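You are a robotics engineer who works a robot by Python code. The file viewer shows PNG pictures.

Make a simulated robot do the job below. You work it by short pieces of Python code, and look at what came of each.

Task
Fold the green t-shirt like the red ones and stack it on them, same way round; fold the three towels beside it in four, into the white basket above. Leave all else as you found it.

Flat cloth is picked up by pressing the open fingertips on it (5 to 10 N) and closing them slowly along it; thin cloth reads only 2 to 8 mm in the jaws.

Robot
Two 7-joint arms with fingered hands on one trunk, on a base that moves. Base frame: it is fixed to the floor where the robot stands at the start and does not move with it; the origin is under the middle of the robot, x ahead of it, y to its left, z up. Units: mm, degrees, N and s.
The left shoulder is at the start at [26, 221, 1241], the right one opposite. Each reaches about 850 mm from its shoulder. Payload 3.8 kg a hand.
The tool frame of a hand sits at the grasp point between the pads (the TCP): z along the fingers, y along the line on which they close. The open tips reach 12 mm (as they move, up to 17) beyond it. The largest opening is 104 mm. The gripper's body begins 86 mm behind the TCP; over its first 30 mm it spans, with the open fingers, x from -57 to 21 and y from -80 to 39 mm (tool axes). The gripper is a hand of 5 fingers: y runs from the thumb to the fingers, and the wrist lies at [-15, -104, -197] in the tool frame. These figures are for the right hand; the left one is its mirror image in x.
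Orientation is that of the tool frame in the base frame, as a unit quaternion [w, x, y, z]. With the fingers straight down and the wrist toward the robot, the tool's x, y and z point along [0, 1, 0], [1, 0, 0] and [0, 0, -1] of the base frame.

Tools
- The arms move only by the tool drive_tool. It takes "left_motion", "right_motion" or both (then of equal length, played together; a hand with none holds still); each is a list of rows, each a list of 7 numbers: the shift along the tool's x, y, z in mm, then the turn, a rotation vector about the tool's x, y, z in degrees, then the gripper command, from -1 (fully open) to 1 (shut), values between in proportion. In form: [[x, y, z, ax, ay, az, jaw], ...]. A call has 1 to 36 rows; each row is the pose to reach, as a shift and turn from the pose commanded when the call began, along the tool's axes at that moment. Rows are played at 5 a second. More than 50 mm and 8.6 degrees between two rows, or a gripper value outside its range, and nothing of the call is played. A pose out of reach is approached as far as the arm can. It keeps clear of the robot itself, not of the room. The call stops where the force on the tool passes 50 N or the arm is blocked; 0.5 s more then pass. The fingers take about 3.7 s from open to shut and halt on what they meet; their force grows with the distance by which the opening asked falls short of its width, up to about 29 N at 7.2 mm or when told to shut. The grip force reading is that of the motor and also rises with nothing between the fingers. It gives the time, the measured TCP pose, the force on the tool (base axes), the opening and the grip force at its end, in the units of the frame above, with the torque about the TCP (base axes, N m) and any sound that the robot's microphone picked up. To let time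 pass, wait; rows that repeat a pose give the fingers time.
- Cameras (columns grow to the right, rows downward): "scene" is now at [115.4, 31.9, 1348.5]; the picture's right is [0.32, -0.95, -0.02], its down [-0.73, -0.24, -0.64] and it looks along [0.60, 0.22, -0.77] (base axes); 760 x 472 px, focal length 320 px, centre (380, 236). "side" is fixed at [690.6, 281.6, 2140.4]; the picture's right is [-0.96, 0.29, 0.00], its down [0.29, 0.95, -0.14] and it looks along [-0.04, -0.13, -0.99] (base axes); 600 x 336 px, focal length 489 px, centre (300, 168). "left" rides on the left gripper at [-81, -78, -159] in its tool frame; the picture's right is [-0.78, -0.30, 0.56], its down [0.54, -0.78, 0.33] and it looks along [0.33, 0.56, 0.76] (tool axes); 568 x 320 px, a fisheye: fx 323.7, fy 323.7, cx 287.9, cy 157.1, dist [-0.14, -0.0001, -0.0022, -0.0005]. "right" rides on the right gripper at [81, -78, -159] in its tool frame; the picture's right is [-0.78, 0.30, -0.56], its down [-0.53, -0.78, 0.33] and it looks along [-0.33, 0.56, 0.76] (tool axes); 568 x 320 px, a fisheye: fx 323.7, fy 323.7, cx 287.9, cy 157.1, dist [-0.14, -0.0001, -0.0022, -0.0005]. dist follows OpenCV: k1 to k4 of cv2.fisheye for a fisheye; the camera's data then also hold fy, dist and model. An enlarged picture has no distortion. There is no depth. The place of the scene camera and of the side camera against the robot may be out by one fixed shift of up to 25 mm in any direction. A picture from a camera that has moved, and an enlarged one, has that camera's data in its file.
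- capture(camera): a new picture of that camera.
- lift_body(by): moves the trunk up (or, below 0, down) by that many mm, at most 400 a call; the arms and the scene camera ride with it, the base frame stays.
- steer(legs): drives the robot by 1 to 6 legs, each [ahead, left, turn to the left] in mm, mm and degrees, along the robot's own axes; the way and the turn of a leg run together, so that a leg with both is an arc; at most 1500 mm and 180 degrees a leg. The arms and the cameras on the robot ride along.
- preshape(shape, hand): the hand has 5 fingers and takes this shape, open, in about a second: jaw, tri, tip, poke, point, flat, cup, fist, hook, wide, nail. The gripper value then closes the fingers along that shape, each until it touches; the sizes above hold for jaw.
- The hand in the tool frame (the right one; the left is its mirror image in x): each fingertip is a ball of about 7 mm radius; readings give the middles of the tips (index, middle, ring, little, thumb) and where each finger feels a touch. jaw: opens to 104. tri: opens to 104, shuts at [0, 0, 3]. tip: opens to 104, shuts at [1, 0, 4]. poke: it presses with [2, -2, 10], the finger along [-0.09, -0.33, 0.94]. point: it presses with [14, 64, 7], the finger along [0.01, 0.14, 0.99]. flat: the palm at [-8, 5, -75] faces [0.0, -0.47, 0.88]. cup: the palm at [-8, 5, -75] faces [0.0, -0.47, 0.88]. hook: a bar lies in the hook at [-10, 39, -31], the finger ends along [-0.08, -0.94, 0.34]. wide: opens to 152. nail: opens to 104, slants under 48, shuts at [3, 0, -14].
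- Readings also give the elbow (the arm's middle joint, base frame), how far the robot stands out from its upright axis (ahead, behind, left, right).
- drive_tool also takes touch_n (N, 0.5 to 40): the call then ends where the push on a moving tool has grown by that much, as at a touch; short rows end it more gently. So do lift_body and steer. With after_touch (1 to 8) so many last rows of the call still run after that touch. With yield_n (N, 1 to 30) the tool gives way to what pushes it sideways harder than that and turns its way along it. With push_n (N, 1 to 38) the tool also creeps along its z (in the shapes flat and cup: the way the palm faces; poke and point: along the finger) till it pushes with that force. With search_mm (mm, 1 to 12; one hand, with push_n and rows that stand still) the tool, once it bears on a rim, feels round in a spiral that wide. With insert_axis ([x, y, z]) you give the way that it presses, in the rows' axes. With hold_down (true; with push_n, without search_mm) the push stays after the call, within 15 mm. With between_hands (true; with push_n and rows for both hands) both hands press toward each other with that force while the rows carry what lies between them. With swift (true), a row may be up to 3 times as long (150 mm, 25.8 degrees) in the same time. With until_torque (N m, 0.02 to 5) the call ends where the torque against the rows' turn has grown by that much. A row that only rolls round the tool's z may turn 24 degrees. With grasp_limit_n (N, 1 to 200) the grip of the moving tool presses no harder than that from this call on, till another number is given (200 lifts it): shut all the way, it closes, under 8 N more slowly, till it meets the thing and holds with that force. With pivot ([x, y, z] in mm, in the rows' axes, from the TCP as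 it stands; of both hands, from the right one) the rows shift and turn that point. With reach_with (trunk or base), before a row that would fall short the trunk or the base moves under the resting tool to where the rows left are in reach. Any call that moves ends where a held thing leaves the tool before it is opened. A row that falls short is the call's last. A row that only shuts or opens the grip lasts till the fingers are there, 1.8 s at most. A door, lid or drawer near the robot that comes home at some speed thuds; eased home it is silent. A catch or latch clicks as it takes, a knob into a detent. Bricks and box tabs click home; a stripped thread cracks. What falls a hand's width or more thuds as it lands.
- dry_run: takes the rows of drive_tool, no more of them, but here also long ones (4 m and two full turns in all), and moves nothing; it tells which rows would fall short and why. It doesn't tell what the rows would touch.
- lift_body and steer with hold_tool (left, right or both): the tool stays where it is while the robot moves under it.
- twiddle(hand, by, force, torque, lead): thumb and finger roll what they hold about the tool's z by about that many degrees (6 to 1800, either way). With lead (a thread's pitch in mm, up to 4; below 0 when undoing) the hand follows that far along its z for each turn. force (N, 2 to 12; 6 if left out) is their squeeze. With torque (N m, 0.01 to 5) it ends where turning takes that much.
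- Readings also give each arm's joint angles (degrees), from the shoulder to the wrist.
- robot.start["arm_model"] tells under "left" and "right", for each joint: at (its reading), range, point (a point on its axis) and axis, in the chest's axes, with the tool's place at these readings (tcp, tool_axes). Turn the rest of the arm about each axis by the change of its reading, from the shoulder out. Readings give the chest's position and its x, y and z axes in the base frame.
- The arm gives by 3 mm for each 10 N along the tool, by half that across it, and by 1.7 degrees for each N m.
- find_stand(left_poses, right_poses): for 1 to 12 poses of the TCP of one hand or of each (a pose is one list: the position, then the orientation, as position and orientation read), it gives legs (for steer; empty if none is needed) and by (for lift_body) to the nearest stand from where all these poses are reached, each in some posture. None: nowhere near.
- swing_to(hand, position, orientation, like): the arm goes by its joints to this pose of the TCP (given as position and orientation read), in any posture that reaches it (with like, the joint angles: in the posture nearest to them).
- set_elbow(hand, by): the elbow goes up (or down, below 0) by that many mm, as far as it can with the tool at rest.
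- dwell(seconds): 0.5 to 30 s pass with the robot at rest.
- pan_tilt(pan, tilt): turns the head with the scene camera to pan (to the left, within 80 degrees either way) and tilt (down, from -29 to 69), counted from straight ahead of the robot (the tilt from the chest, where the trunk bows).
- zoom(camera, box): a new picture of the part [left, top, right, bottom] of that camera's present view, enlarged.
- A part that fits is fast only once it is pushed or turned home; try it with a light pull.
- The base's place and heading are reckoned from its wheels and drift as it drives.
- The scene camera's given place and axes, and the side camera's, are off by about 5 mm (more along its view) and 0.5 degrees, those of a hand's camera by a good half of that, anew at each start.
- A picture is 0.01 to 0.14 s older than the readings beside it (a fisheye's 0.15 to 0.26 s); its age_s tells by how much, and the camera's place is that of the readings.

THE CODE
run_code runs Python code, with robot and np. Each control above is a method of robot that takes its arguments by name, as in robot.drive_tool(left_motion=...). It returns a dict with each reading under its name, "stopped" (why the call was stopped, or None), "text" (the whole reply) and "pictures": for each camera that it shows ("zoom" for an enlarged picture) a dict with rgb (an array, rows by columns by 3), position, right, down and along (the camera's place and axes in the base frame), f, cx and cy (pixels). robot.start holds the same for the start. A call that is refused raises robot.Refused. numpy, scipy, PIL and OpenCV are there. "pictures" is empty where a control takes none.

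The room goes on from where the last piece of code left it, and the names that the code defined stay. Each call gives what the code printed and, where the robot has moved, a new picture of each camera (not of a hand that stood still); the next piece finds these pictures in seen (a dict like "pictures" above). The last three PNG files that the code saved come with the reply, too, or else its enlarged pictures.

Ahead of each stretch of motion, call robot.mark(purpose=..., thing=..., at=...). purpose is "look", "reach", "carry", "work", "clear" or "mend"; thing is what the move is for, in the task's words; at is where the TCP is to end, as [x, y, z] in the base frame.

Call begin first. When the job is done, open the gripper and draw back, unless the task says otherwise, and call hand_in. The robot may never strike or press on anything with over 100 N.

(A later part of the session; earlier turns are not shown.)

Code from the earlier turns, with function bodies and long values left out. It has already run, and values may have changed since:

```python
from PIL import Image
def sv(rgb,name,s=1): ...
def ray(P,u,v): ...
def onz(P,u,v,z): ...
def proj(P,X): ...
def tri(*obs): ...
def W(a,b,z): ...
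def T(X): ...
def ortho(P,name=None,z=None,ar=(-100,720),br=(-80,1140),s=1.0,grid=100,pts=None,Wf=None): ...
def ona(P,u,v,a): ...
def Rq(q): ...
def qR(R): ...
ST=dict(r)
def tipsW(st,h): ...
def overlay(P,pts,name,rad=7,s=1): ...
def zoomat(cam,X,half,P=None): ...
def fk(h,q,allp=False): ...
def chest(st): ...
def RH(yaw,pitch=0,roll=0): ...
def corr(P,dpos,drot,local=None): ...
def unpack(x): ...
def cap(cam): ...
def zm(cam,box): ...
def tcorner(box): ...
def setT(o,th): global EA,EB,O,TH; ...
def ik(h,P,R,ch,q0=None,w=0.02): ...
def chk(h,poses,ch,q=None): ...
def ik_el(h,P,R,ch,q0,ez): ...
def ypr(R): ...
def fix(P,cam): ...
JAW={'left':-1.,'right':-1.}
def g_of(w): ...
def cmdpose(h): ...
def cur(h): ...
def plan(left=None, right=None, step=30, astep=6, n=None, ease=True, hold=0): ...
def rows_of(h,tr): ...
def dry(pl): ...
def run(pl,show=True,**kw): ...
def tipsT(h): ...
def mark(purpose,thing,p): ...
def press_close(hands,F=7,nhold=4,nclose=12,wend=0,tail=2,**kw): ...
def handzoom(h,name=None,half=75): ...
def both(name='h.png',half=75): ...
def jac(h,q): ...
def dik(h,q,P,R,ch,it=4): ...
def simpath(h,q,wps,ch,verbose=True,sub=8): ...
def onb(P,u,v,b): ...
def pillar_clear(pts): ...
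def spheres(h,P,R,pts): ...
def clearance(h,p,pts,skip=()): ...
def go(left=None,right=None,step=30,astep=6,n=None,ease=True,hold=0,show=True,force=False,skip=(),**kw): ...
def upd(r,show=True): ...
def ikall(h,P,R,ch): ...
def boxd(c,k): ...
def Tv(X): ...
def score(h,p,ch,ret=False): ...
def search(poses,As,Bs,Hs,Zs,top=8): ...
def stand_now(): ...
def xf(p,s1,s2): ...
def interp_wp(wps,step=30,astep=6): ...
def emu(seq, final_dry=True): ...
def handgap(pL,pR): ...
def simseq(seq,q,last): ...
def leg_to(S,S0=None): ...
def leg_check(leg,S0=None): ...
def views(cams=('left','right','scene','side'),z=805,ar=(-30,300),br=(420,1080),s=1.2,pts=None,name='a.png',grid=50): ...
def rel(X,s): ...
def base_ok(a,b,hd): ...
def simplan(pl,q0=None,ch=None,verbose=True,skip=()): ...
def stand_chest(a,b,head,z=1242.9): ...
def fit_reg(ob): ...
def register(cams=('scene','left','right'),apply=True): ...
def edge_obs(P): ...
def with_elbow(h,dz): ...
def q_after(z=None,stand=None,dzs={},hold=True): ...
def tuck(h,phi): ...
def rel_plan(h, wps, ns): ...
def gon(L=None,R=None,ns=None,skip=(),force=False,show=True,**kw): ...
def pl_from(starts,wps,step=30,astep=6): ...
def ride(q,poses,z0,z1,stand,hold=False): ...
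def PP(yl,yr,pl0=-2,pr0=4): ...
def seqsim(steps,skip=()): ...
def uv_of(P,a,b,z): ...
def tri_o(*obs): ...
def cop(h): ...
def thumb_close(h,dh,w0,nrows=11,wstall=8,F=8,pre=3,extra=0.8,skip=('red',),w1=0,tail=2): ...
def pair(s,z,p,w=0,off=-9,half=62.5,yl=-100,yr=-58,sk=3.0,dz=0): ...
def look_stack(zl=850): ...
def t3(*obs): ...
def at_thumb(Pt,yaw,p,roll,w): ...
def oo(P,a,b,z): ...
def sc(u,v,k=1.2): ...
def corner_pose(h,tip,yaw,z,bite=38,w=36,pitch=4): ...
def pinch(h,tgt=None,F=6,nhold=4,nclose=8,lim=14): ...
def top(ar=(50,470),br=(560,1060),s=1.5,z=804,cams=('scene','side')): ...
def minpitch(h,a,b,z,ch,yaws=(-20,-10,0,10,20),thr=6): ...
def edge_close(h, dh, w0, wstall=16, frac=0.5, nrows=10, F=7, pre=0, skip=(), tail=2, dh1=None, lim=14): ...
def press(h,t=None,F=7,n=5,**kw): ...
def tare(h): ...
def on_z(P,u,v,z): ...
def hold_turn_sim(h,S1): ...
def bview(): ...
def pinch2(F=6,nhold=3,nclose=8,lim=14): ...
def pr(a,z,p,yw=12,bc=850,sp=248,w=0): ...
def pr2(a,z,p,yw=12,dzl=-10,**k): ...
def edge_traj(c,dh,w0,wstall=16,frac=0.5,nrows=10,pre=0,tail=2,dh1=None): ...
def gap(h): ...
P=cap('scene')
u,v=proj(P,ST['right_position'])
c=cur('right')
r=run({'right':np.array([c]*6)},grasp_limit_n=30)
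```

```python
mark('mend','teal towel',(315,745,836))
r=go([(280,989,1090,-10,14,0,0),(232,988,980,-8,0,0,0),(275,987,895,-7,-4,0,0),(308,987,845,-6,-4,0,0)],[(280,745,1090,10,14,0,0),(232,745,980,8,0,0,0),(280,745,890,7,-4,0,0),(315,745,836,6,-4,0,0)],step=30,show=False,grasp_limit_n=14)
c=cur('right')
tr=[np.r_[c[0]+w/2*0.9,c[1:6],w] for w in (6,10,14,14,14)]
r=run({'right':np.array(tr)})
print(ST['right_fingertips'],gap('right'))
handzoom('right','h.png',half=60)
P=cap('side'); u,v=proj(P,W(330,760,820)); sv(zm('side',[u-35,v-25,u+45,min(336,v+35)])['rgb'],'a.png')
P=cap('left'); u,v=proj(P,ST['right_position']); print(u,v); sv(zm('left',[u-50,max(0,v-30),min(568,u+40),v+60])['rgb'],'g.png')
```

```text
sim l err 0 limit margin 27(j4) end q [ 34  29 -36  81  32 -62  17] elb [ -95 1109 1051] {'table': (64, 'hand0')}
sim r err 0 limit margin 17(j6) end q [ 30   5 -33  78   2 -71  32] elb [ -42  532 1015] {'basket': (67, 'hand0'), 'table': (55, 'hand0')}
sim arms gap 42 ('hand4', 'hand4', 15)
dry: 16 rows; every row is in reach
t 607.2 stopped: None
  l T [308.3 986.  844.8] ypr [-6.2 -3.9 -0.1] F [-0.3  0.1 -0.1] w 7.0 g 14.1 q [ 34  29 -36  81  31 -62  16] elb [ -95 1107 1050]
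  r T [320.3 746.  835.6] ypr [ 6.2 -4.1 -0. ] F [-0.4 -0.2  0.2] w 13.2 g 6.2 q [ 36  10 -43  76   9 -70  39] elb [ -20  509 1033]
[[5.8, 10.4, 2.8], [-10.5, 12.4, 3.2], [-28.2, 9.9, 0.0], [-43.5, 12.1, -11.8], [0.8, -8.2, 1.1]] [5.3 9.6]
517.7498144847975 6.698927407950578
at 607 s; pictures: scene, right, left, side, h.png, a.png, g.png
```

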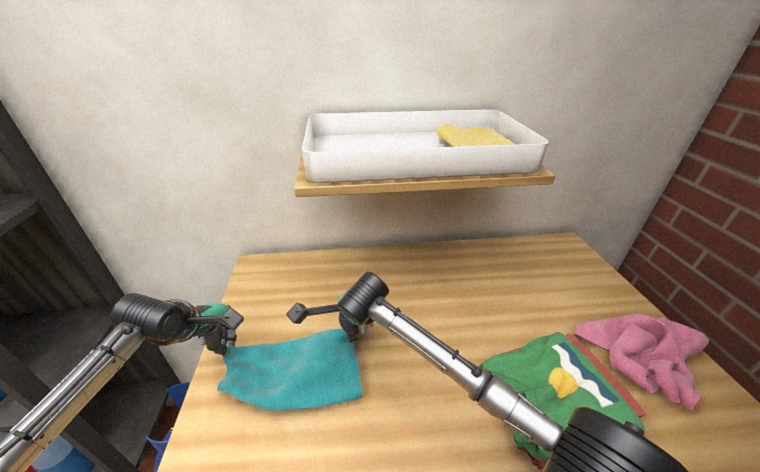

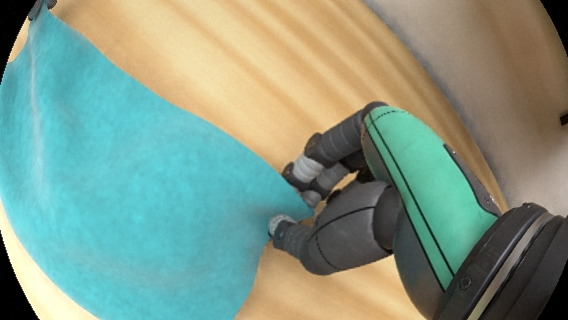

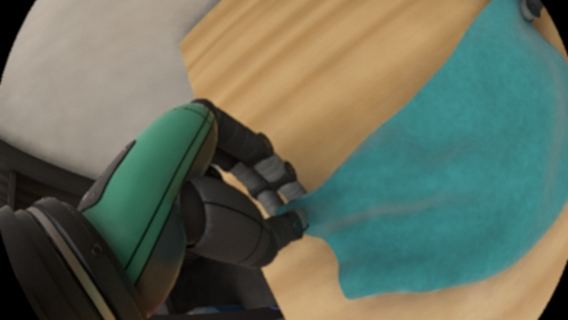

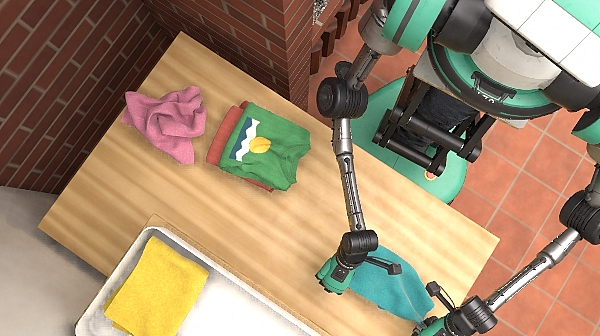

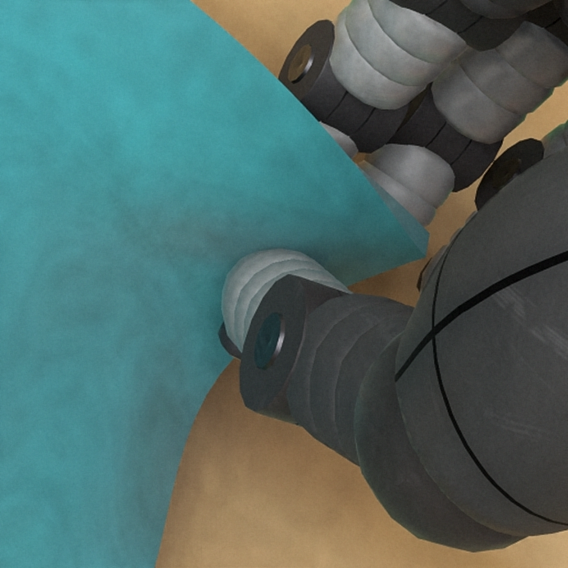

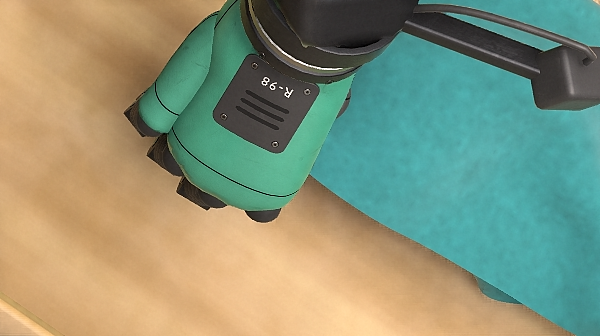

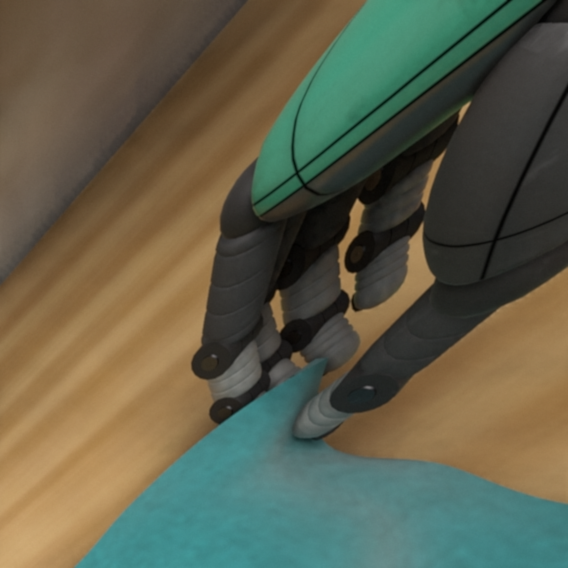

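```python
import inspect
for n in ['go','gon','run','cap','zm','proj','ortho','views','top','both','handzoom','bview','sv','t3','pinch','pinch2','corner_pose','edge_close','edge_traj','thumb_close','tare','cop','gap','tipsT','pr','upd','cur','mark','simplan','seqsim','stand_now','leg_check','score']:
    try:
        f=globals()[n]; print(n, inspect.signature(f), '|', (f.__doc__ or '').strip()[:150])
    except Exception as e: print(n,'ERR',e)
print(cur('left'),cur('right'),JAW)
print(stand_now())
```

```text
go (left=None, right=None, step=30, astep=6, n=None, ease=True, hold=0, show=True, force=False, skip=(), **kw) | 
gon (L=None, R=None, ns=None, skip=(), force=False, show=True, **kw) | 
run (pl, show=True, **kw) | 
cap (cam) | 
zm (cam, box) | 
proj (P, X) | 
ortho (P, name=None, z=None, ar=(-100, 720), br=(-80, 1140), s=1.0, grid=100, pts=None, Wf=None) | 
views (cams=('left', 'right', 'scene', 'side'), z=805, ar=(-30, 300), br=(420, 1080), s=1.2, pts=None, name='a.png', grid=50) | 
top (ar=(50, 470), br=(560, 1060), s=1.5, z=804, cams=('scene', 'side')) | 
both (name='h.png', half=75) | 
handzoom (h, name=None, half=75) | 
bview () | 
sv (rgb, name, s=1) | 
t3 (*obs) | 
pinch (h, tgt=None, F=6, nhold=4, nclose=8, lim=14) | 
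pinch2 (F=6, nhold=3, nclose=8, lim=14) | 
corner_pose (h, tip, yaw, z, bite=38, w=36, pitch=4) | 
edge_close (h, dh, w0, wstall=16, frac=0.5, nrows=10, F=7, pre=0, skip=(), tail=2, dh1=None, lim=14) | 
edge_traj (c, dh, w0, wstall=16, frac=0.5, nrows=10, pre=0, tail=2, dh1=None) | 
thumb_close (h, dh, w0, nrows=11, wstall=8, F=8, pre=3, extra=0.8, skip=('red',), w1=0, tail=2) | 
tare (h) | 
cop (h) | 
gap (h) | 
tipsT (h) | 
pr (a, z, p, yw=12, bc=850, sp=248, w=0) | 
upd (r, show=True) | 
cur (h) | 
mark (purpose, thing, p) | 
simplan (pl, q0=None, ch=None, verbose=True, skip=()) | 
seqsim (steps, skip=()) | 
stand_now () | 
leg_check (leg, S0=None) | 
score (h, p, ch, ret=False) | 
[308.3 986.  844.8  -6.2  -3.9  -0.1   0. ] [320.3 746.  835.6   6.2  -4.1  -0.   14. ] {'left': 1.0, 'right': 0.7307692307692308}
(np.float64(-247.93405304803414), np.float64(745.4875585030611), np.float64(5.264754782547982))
at 607 s; pictures: none, as the robot has not moved
```

```python
P={c:cap(c) for c in ['scene','side','left','right']}
sv(P['scene']['rgb'],'s.png',2)
im=np.vstack([P['left']['rgb'],P['right']['rgb']])
sv(im,'h.png',2)
top(ar=(50,470),br=(620,1080),s=1.8)
```

```text
at 607 s; pictures: s.png, h.png, a.png
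```

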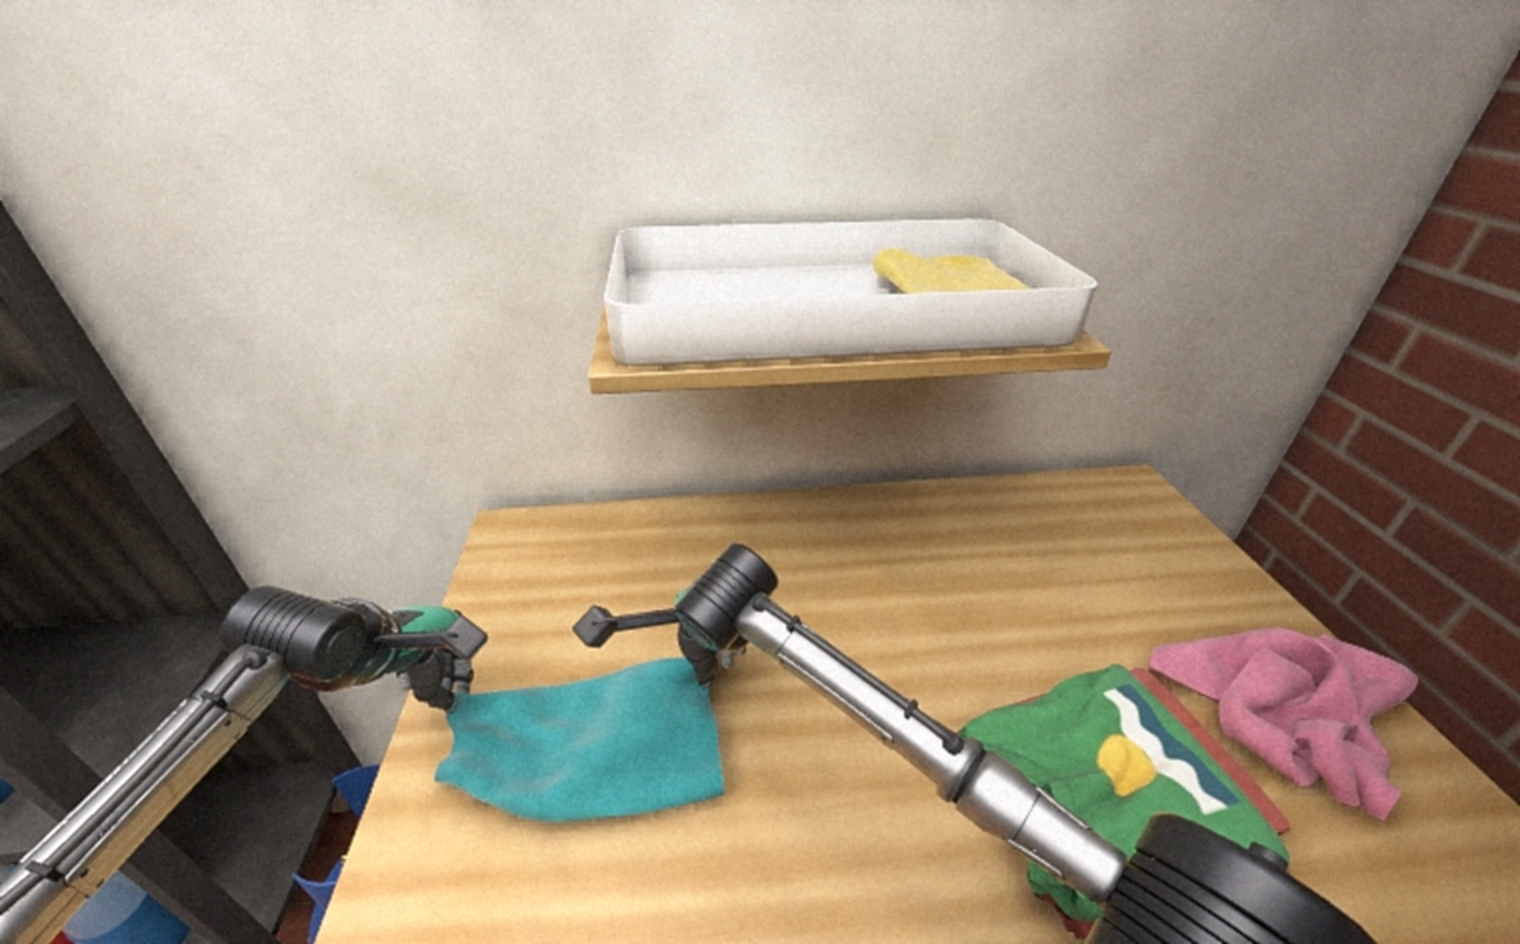

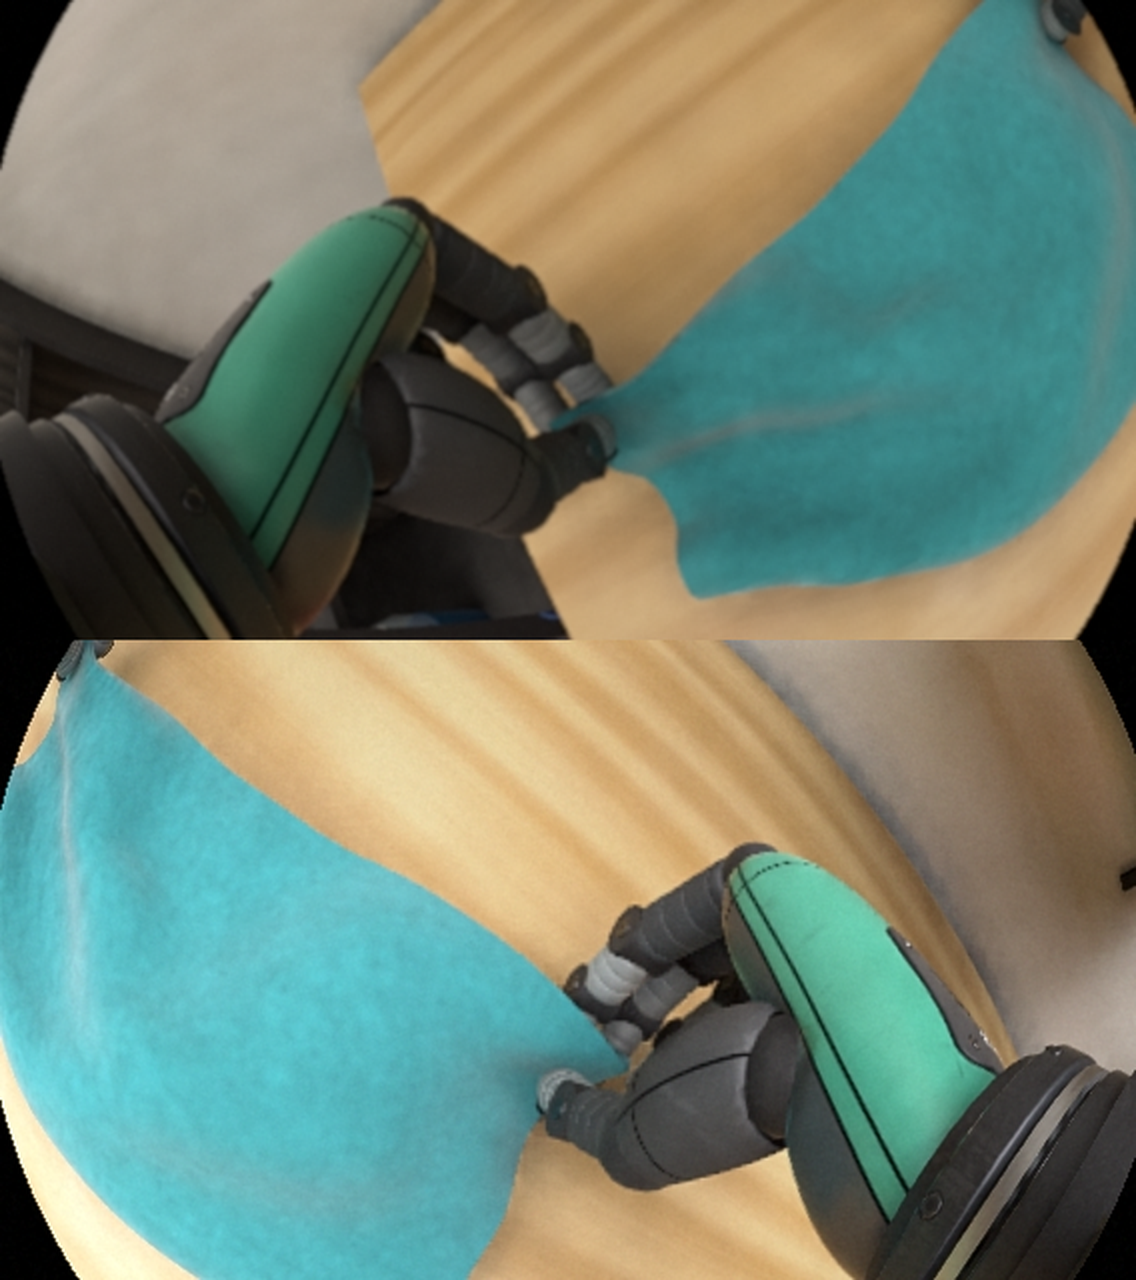

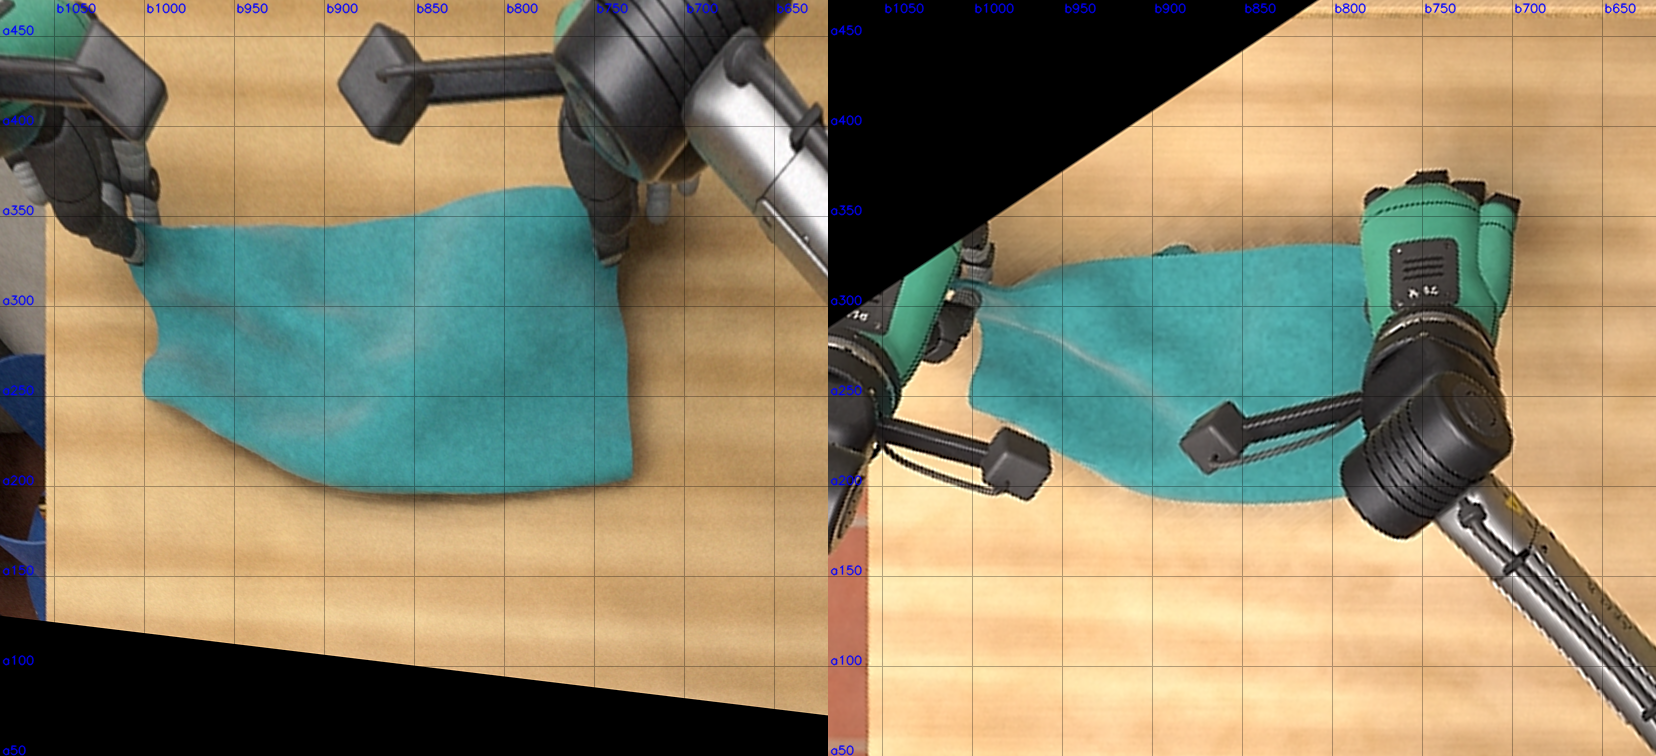

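```python
z1=handzoom('right',half=55)
Pl=cap('left'); u,v=proj(Pl,ST['right_position']); print(u,v)
z2=zm('left',[min(u-50,468),max(0,v-50),min(568,u+50),max(100,v+50)])
Ps=cap('scene'); u,v=proj(Ps,ST['right_position']); z3=zm('scene',[u-40,v-40,u+40,v+40])
ims=[np.array(Image.fromarray(z['rgb']).resize((600,600))) for z in (z1,z2,z3)]
sv(np.hstack(ims),'h.png')
print(tipsT('right').round(1), gap('right'))
print({k:ST[k] for k in ST if k.startswith('right')})
```

```text
517.7498144847975 6.698927407950578
[[329.8 752.9 832.1]
 [333.5 736.9 831.5]
 [333.2 719.1 834.9]
 [337.8 704.2 846.5]
 [312.  745.9 835.1]] [5.3 9.6]
{'right_position': [619.3, 428.9, 835.6], 'right_orientation': [-0.013, 0.37, 0.928, -0.033], 'right_force': [-0.2, -0.4, 0.2], 'right_mean force': [0.07, -0.3, 0.03], 'right_moment': [0.06, -0.01, -0.01], 'right_width': 13.2, 'right_grasp_force': 6.2, 'right_shape': 'jaw', 'right_fingertips': [[5.8, 10.4, 2.8], [-10.5, 12.4, 3.2], [-28.2, 9.9, 0.0], [-43.5, 12.1, -11.8], [0.8, -8.2, 1.1]], 'right_joint angles': [36.2, 10.5, -42.9, 76.2, 9.3, -69.5, 39.3], 'right_elbow': [513.9, 27.9, 1032.9], "right joints allow a turn about the tool's z of": [70.0, -90.0]}
at 607 s; pictures: h.png
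```

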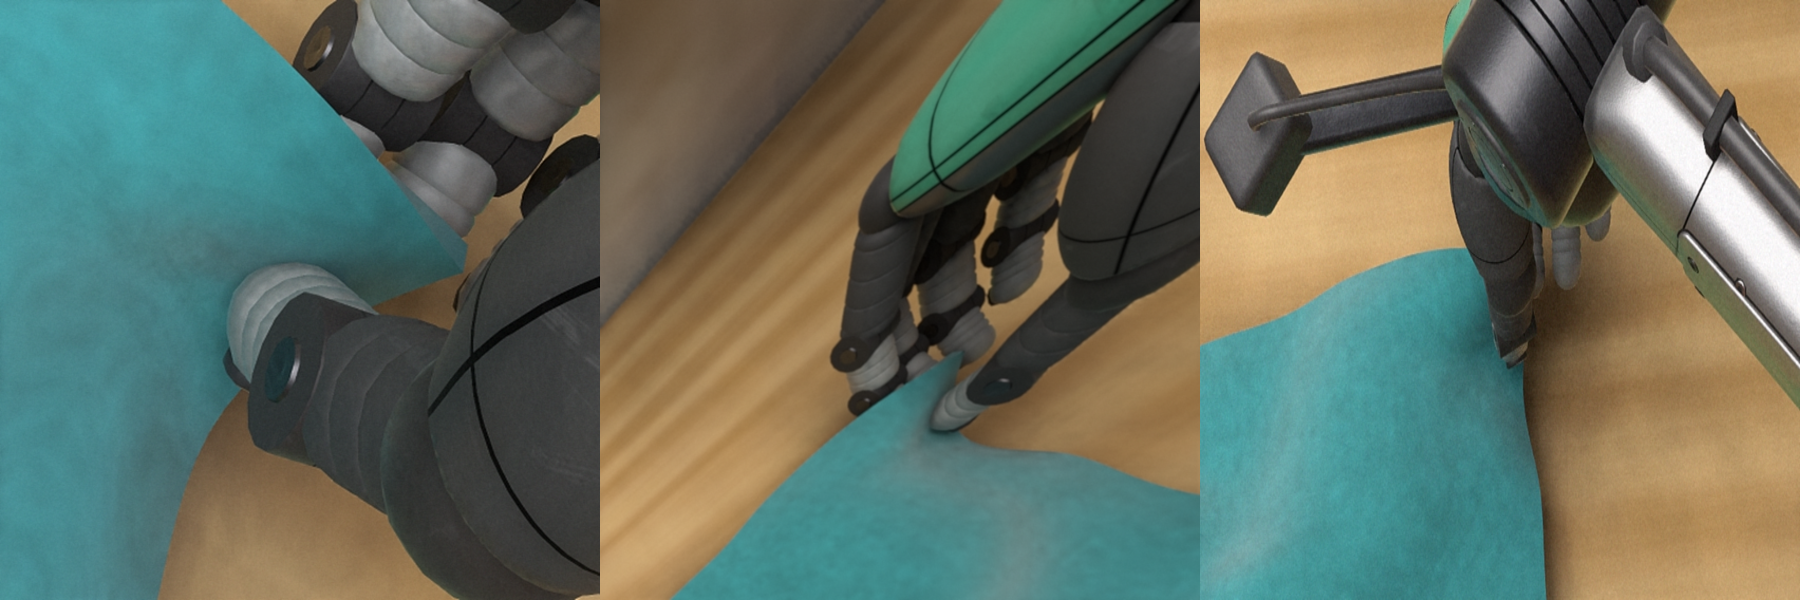

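```python
mark('mend','teal towel',(320,746,838))
c=cur('right'); t=c.copy(); t[6]=19; t[2]+=2
r=run({'right':np.array([t,t,t])})
print(gap('right'))
z1=handzoom('right',half=55)
Pl=cap('left'); u,v=proj(Pl,ST['right_position'])
z2=zm('left',[min(u-50,468),max(0,v-50),min(568,u+50),max(100,v+50)])
Ps=cap('scene'); u,v=proj(Ps,ST['right_position']); z3=zm('scene',[u-40,v-40,u+40,v+40])
ims=[np.array(Image.fromarray(z['rgb']).resize((600,600))) for z in (z1,z2,z3)]
sv(np.hstack(ims),'h.png')
top(ar=(50,470),br=(620,1080),s=1.8)
```

```text
t 608.2 stopped: None
  l T [308.4 986.  844.8] ypr [-6.2 -3.9 -0.1] F [-0.3  0.1  0. ] w 7.0 g 13.8 q [ 34  29 -36  81  31 -62  16] elb [ -95 1107 1050]
  r T [320.8 746.1 837.5] ypr [ 6.2 -4.1 -0. ] F [-0.2 -0.4 -0.1] w 16.5 g 0.1 q [ 36  10 -43  76   9 -70  39] elb [ -20  509 1033]
[21.6 21.2]
at 608 s; pictures: scene, right, side, h.png, a.png
```

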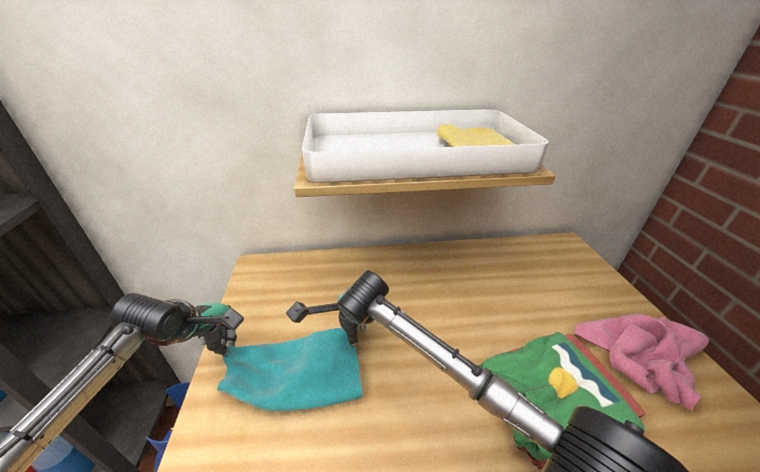

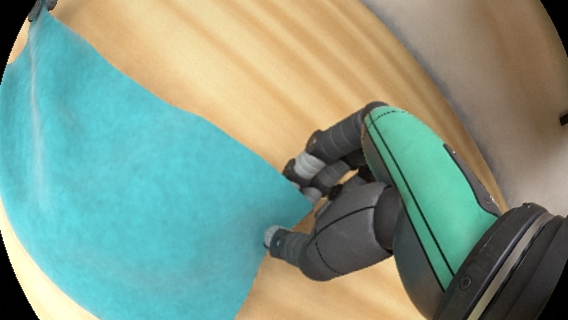

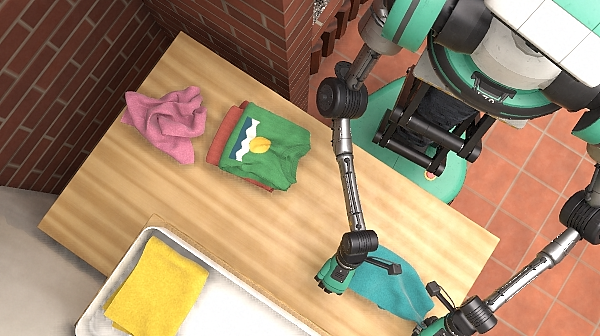

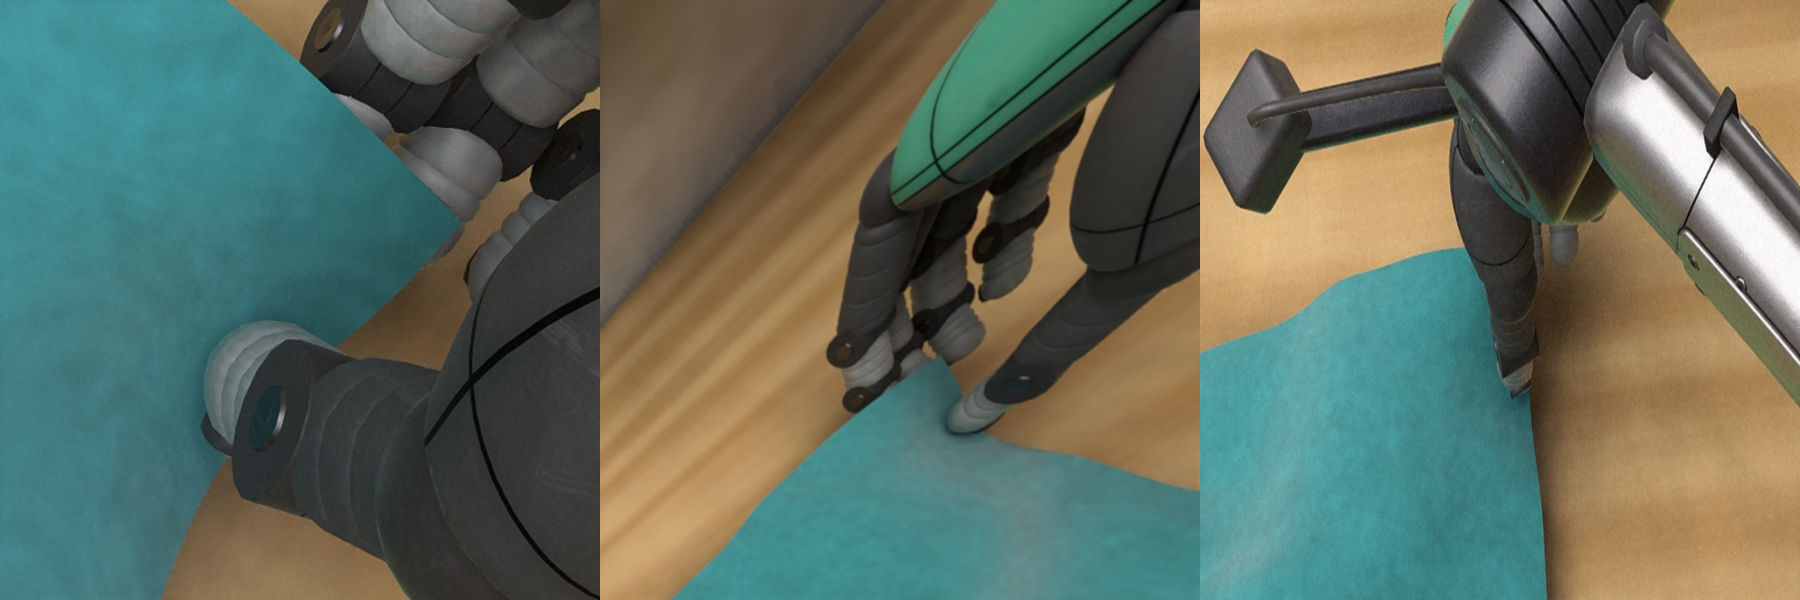

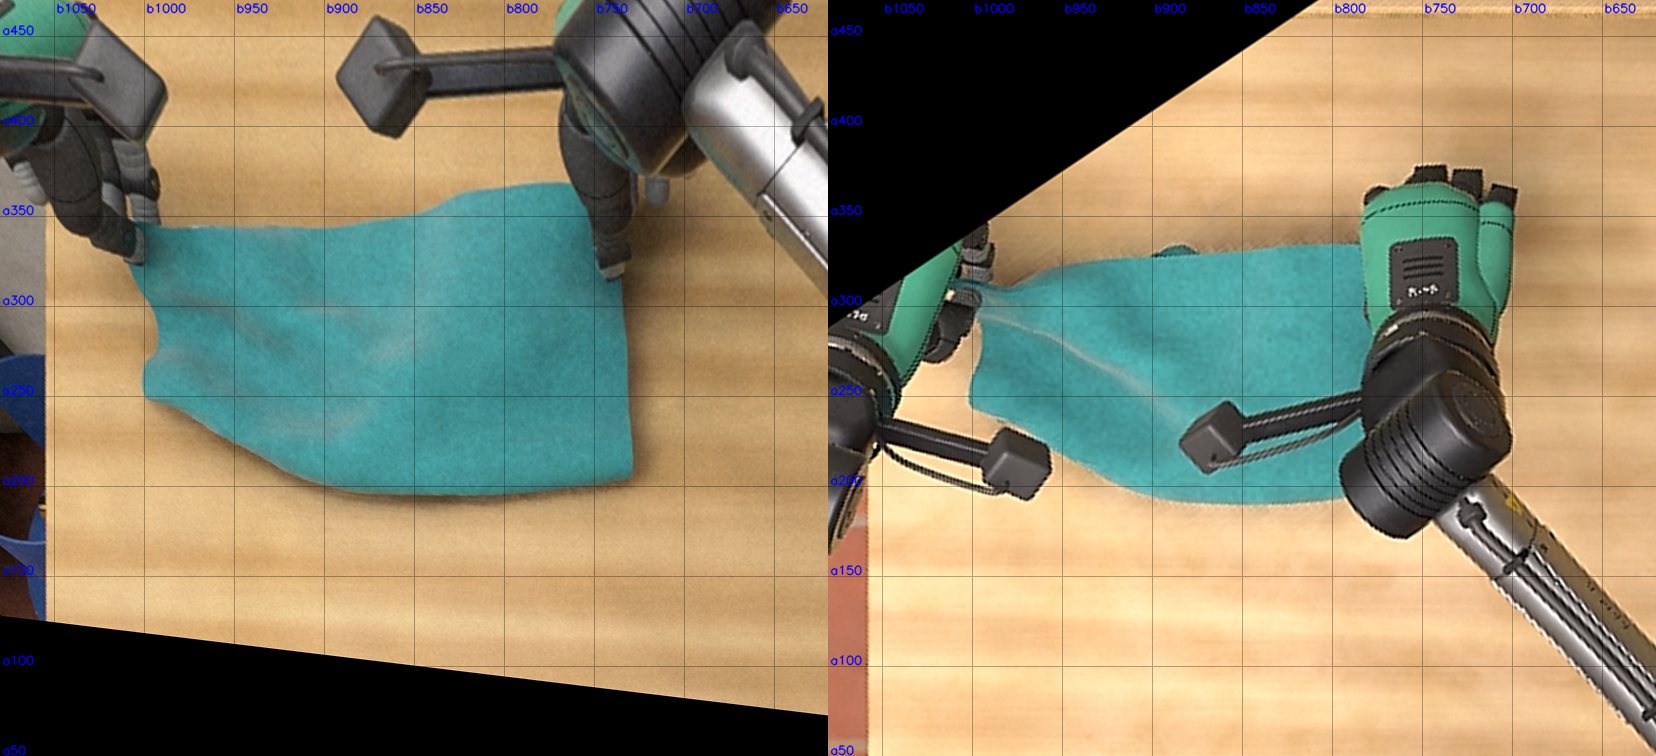

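```python
mark('mend','teal towel',(320,746,836))
c=cur('right'); t=c.copy(); t[2]-=1; tr=[]
for w in (12,5,0,0): p=t.copy(); p[6]=w; tr.append(p)
r=run({'right':np.array(tr)},grasp_limit_n=14)
print(gap('right'))
z1=handzoom('right',half=55); sv(z1['rgb'],'h.png')
```

```text
t 609.6 stopped: None
  l T [308.4 986.  844.8] ypr [-6.2 -3.9 -0.1] F [-0.3  0.3  0. ] w 7.0 g 14.3 q [ 34  29 -36  81  31 -62  16] elb [ -95 1107 1050]
  r T [321.  746.1 836.5] ypr [ 6.2 -4.1 -0. ] F [-0.3 -0.4 -0.1] w 9.7 g 13.9 q [ 36  10 -43  76   9 -70  39] elb [ -19  509 1033]
[3.3 8.1]
at 610 s; pictures: scene, right, side, h.png
```

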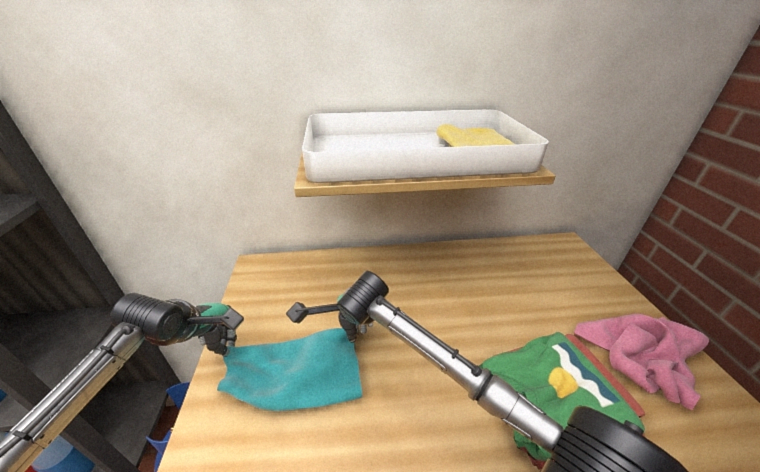

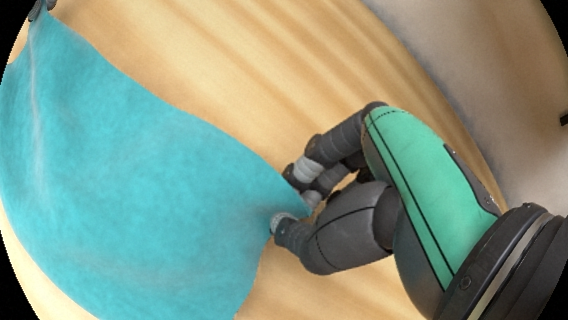

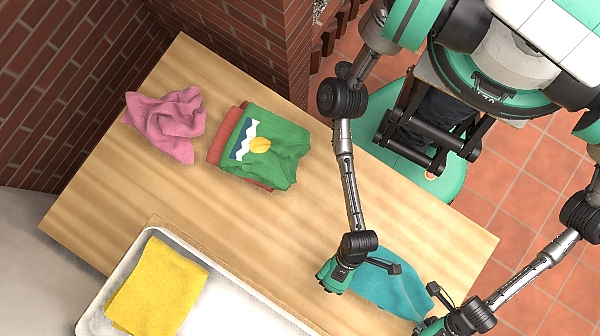

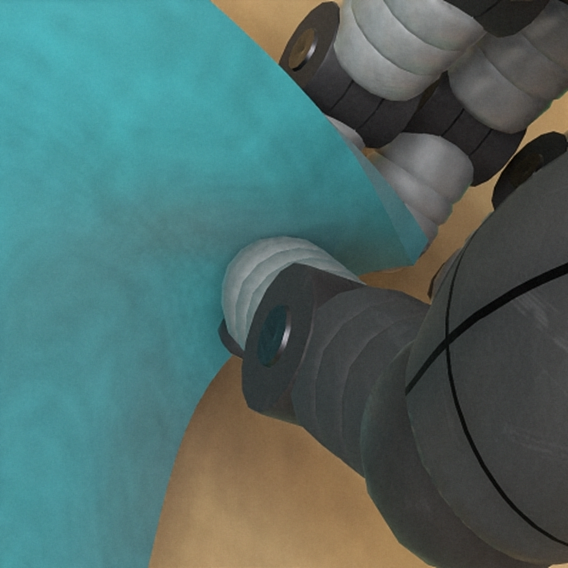

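```python
mark('work','teal towel',(290,742,1010))
r=go([(288,986,1010,-10,10,0,0)],[(292,742,1010,10,10,0,0)],step=30)
print(gap('right'),gap('left'))
Ps=cap('scene'); sv(zm('scene',[150,200,450,440])['rgb'],'s.png')
top(ar=(50,470),br=(620,1080),s=1.8)
```

```text
sim l err 0 limit margin 34(j4) end q [ 31  41 -26 109  37 -69  20] elb [-123 1159 1075] {}
sim r err 0 limit margin 30(j6) end q [ 36  19 -40 109   8 -85  39] elb [ -18  468 1041] {'table': (69, 'hand0')}
sim arms gap 44 ('hand4', 'hand4', 0)
dry: 8 rows; every row is in reach
t 611.9 stopped: None
  l T [ 287.5  986.1 1010. ] ypr [-10.   10.    0.3] F [-0.5  0.3 -0.4] w 5.9 g 14.2 q [ 31  41 -26 110  36 -69  20] elb [-124 1158 1073]
  r T [ 291.7  741.8 1010.3] ypr [ 9.8 10.   0.3] F [-0.2 -0.2 -0.4] w 6.2 g 14.0 q [ 36  18 -40 109   8 -85  40] elb [ -19  468 1039]
[3.2 7.9] [3.3 4.3]
at 614 s; pictures: scene, right, left, side, s.png, a.png
```

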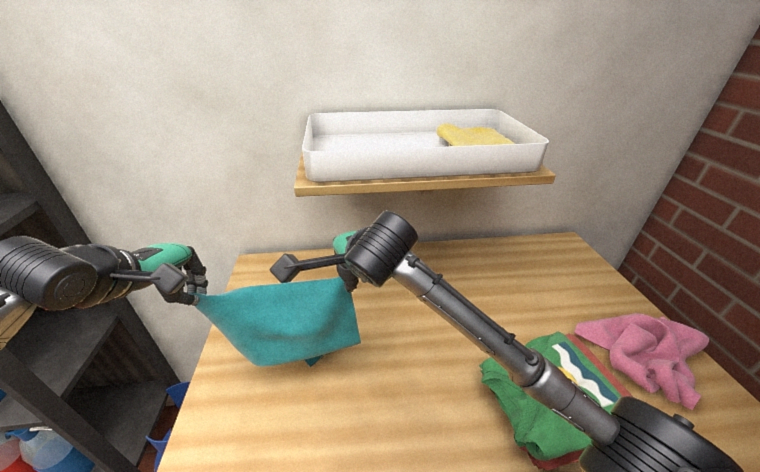

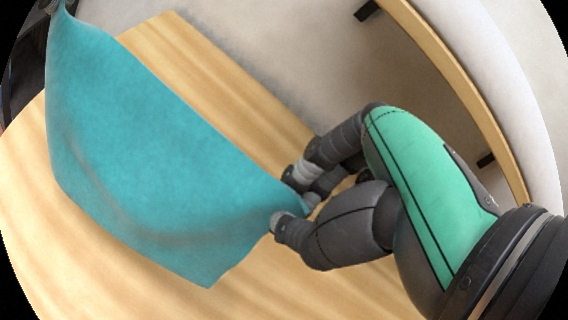

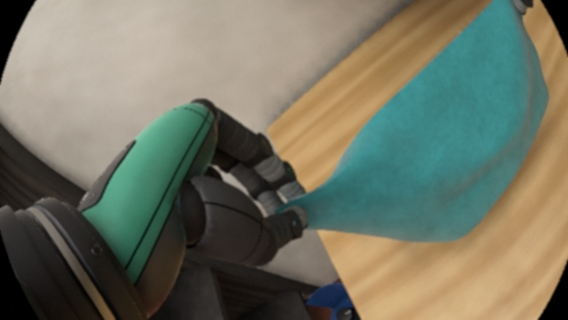

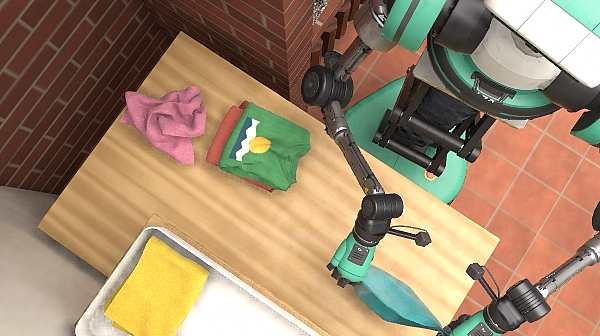

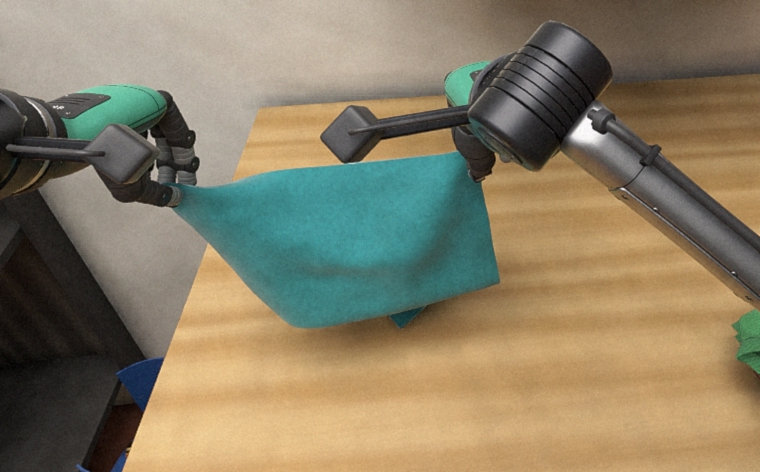

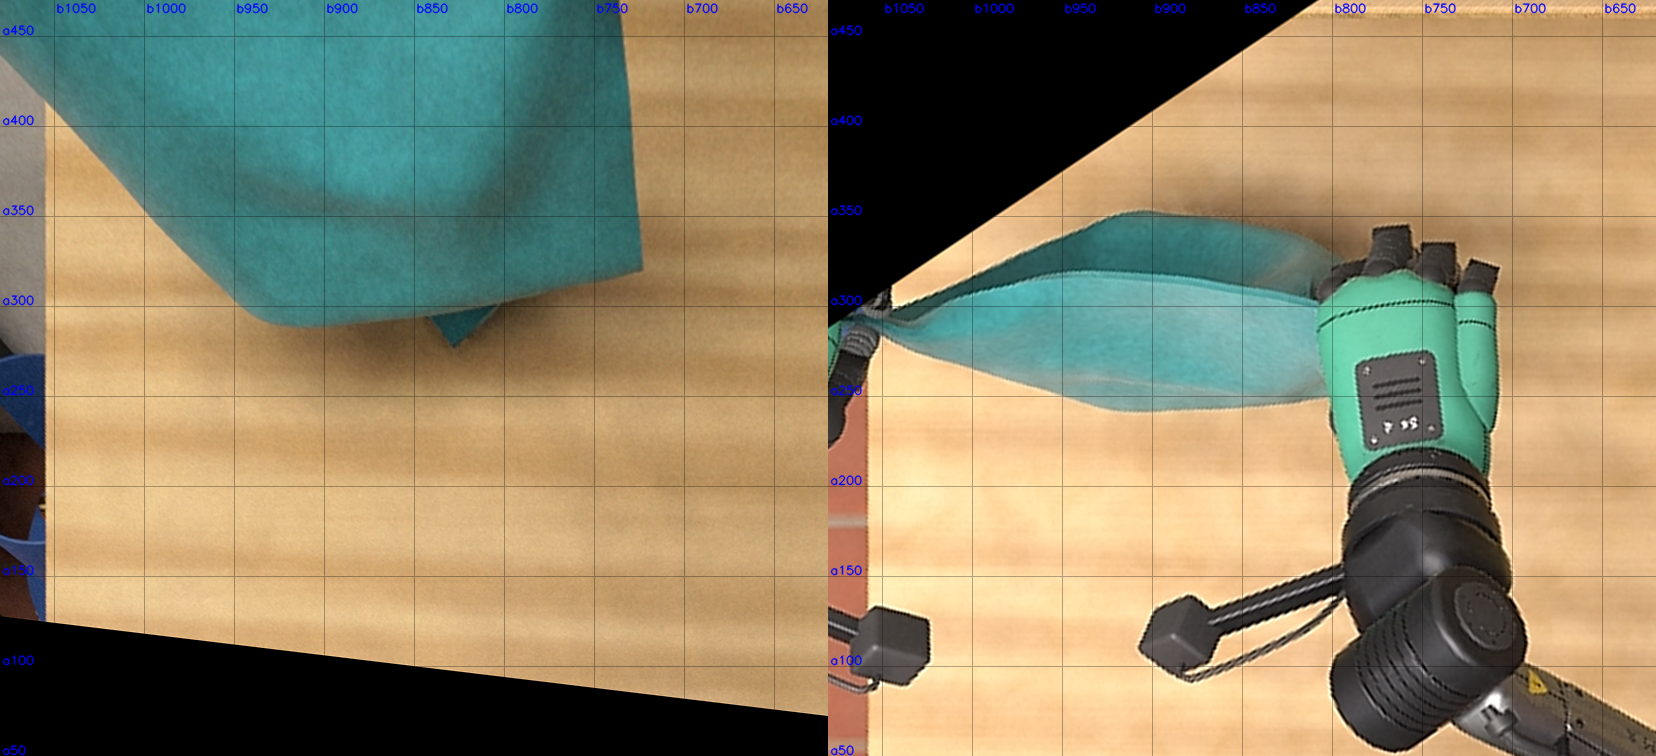

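```python
z1=handzoom('right',half=55)
Pl=cap('left'); u,v=proj(Pl,ST['right_position'])
z2=zm('left',[min(u-50,468),max(0,v-50),min(568,u+50),max(100,v+50)])
Ps=cap('side'); u,v=proj(Ps,ST['right_position']); z3=zm('side',[u-25,v-40,u+115,min(336,v+60)])
ims=[np.array(Image.fromarray(z['rgb']).resize((int(600*z['rgb'].shape[1]/z['rgb'].shape[0]),600))) for z in (z1,z2,z3)]
sv(np.hstack(ims),'h.png')
```

```text
at 617 s; pictures: none, as the robot has not moved
```

View h.png

```text
The path h.png is not an absolute path, it should start with `/`. Maybe you meant /h.png?
```

```python
import os; print(os.getcwd())
sv(np.hstack(ims),'h2.png')
```

```text
/workdir/runs/start0
at 617 s; pictures: none, as the robot has not moved
```

```python
print([i.shape for i in ims])
sv(np.hstack(ims[:2]),'h.png'); sv(ims[2],'s.png')
```

```text
[(600, 600, 3), (600, 600, 3), (600, 1071, 3)]
at 617 s; pictures: h.png, s.png
```

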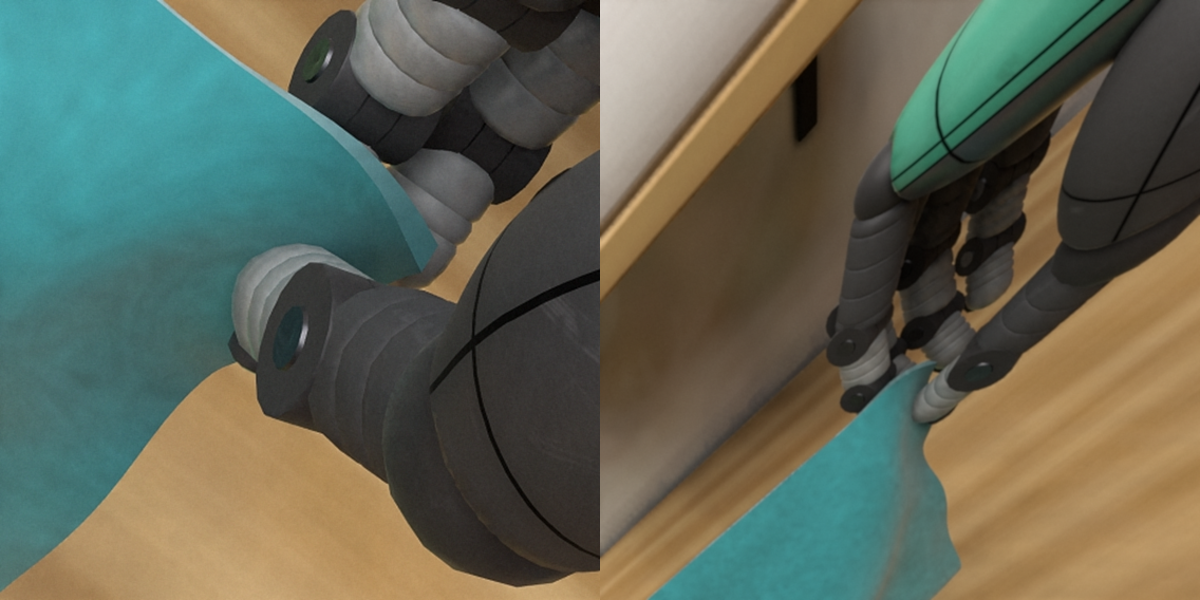

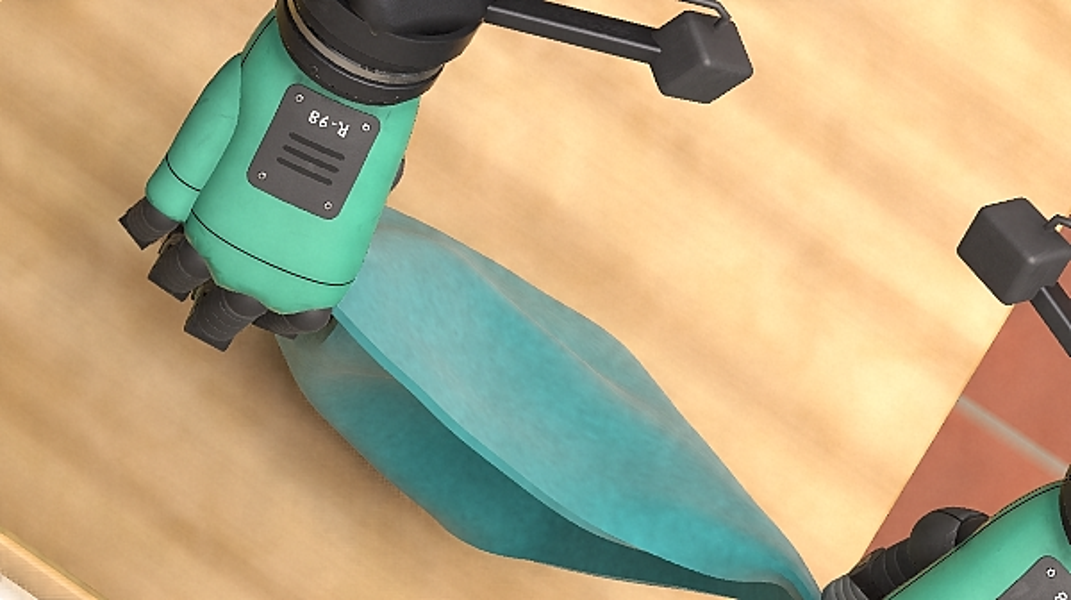

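```python
for ro in (45,-45):
    R=RH(0,0,ro); print(ro,'fingers dir T',np.round(T(W(0,0,0)+100*R[:,2])-T(W(0,0,0))))
```

```text
45 fingers dir T [ -0.  71. -71.]
-45 fingers dir T [  0. -71. -71.]
at 617 s; pictures: none, as the robot has not moved
```

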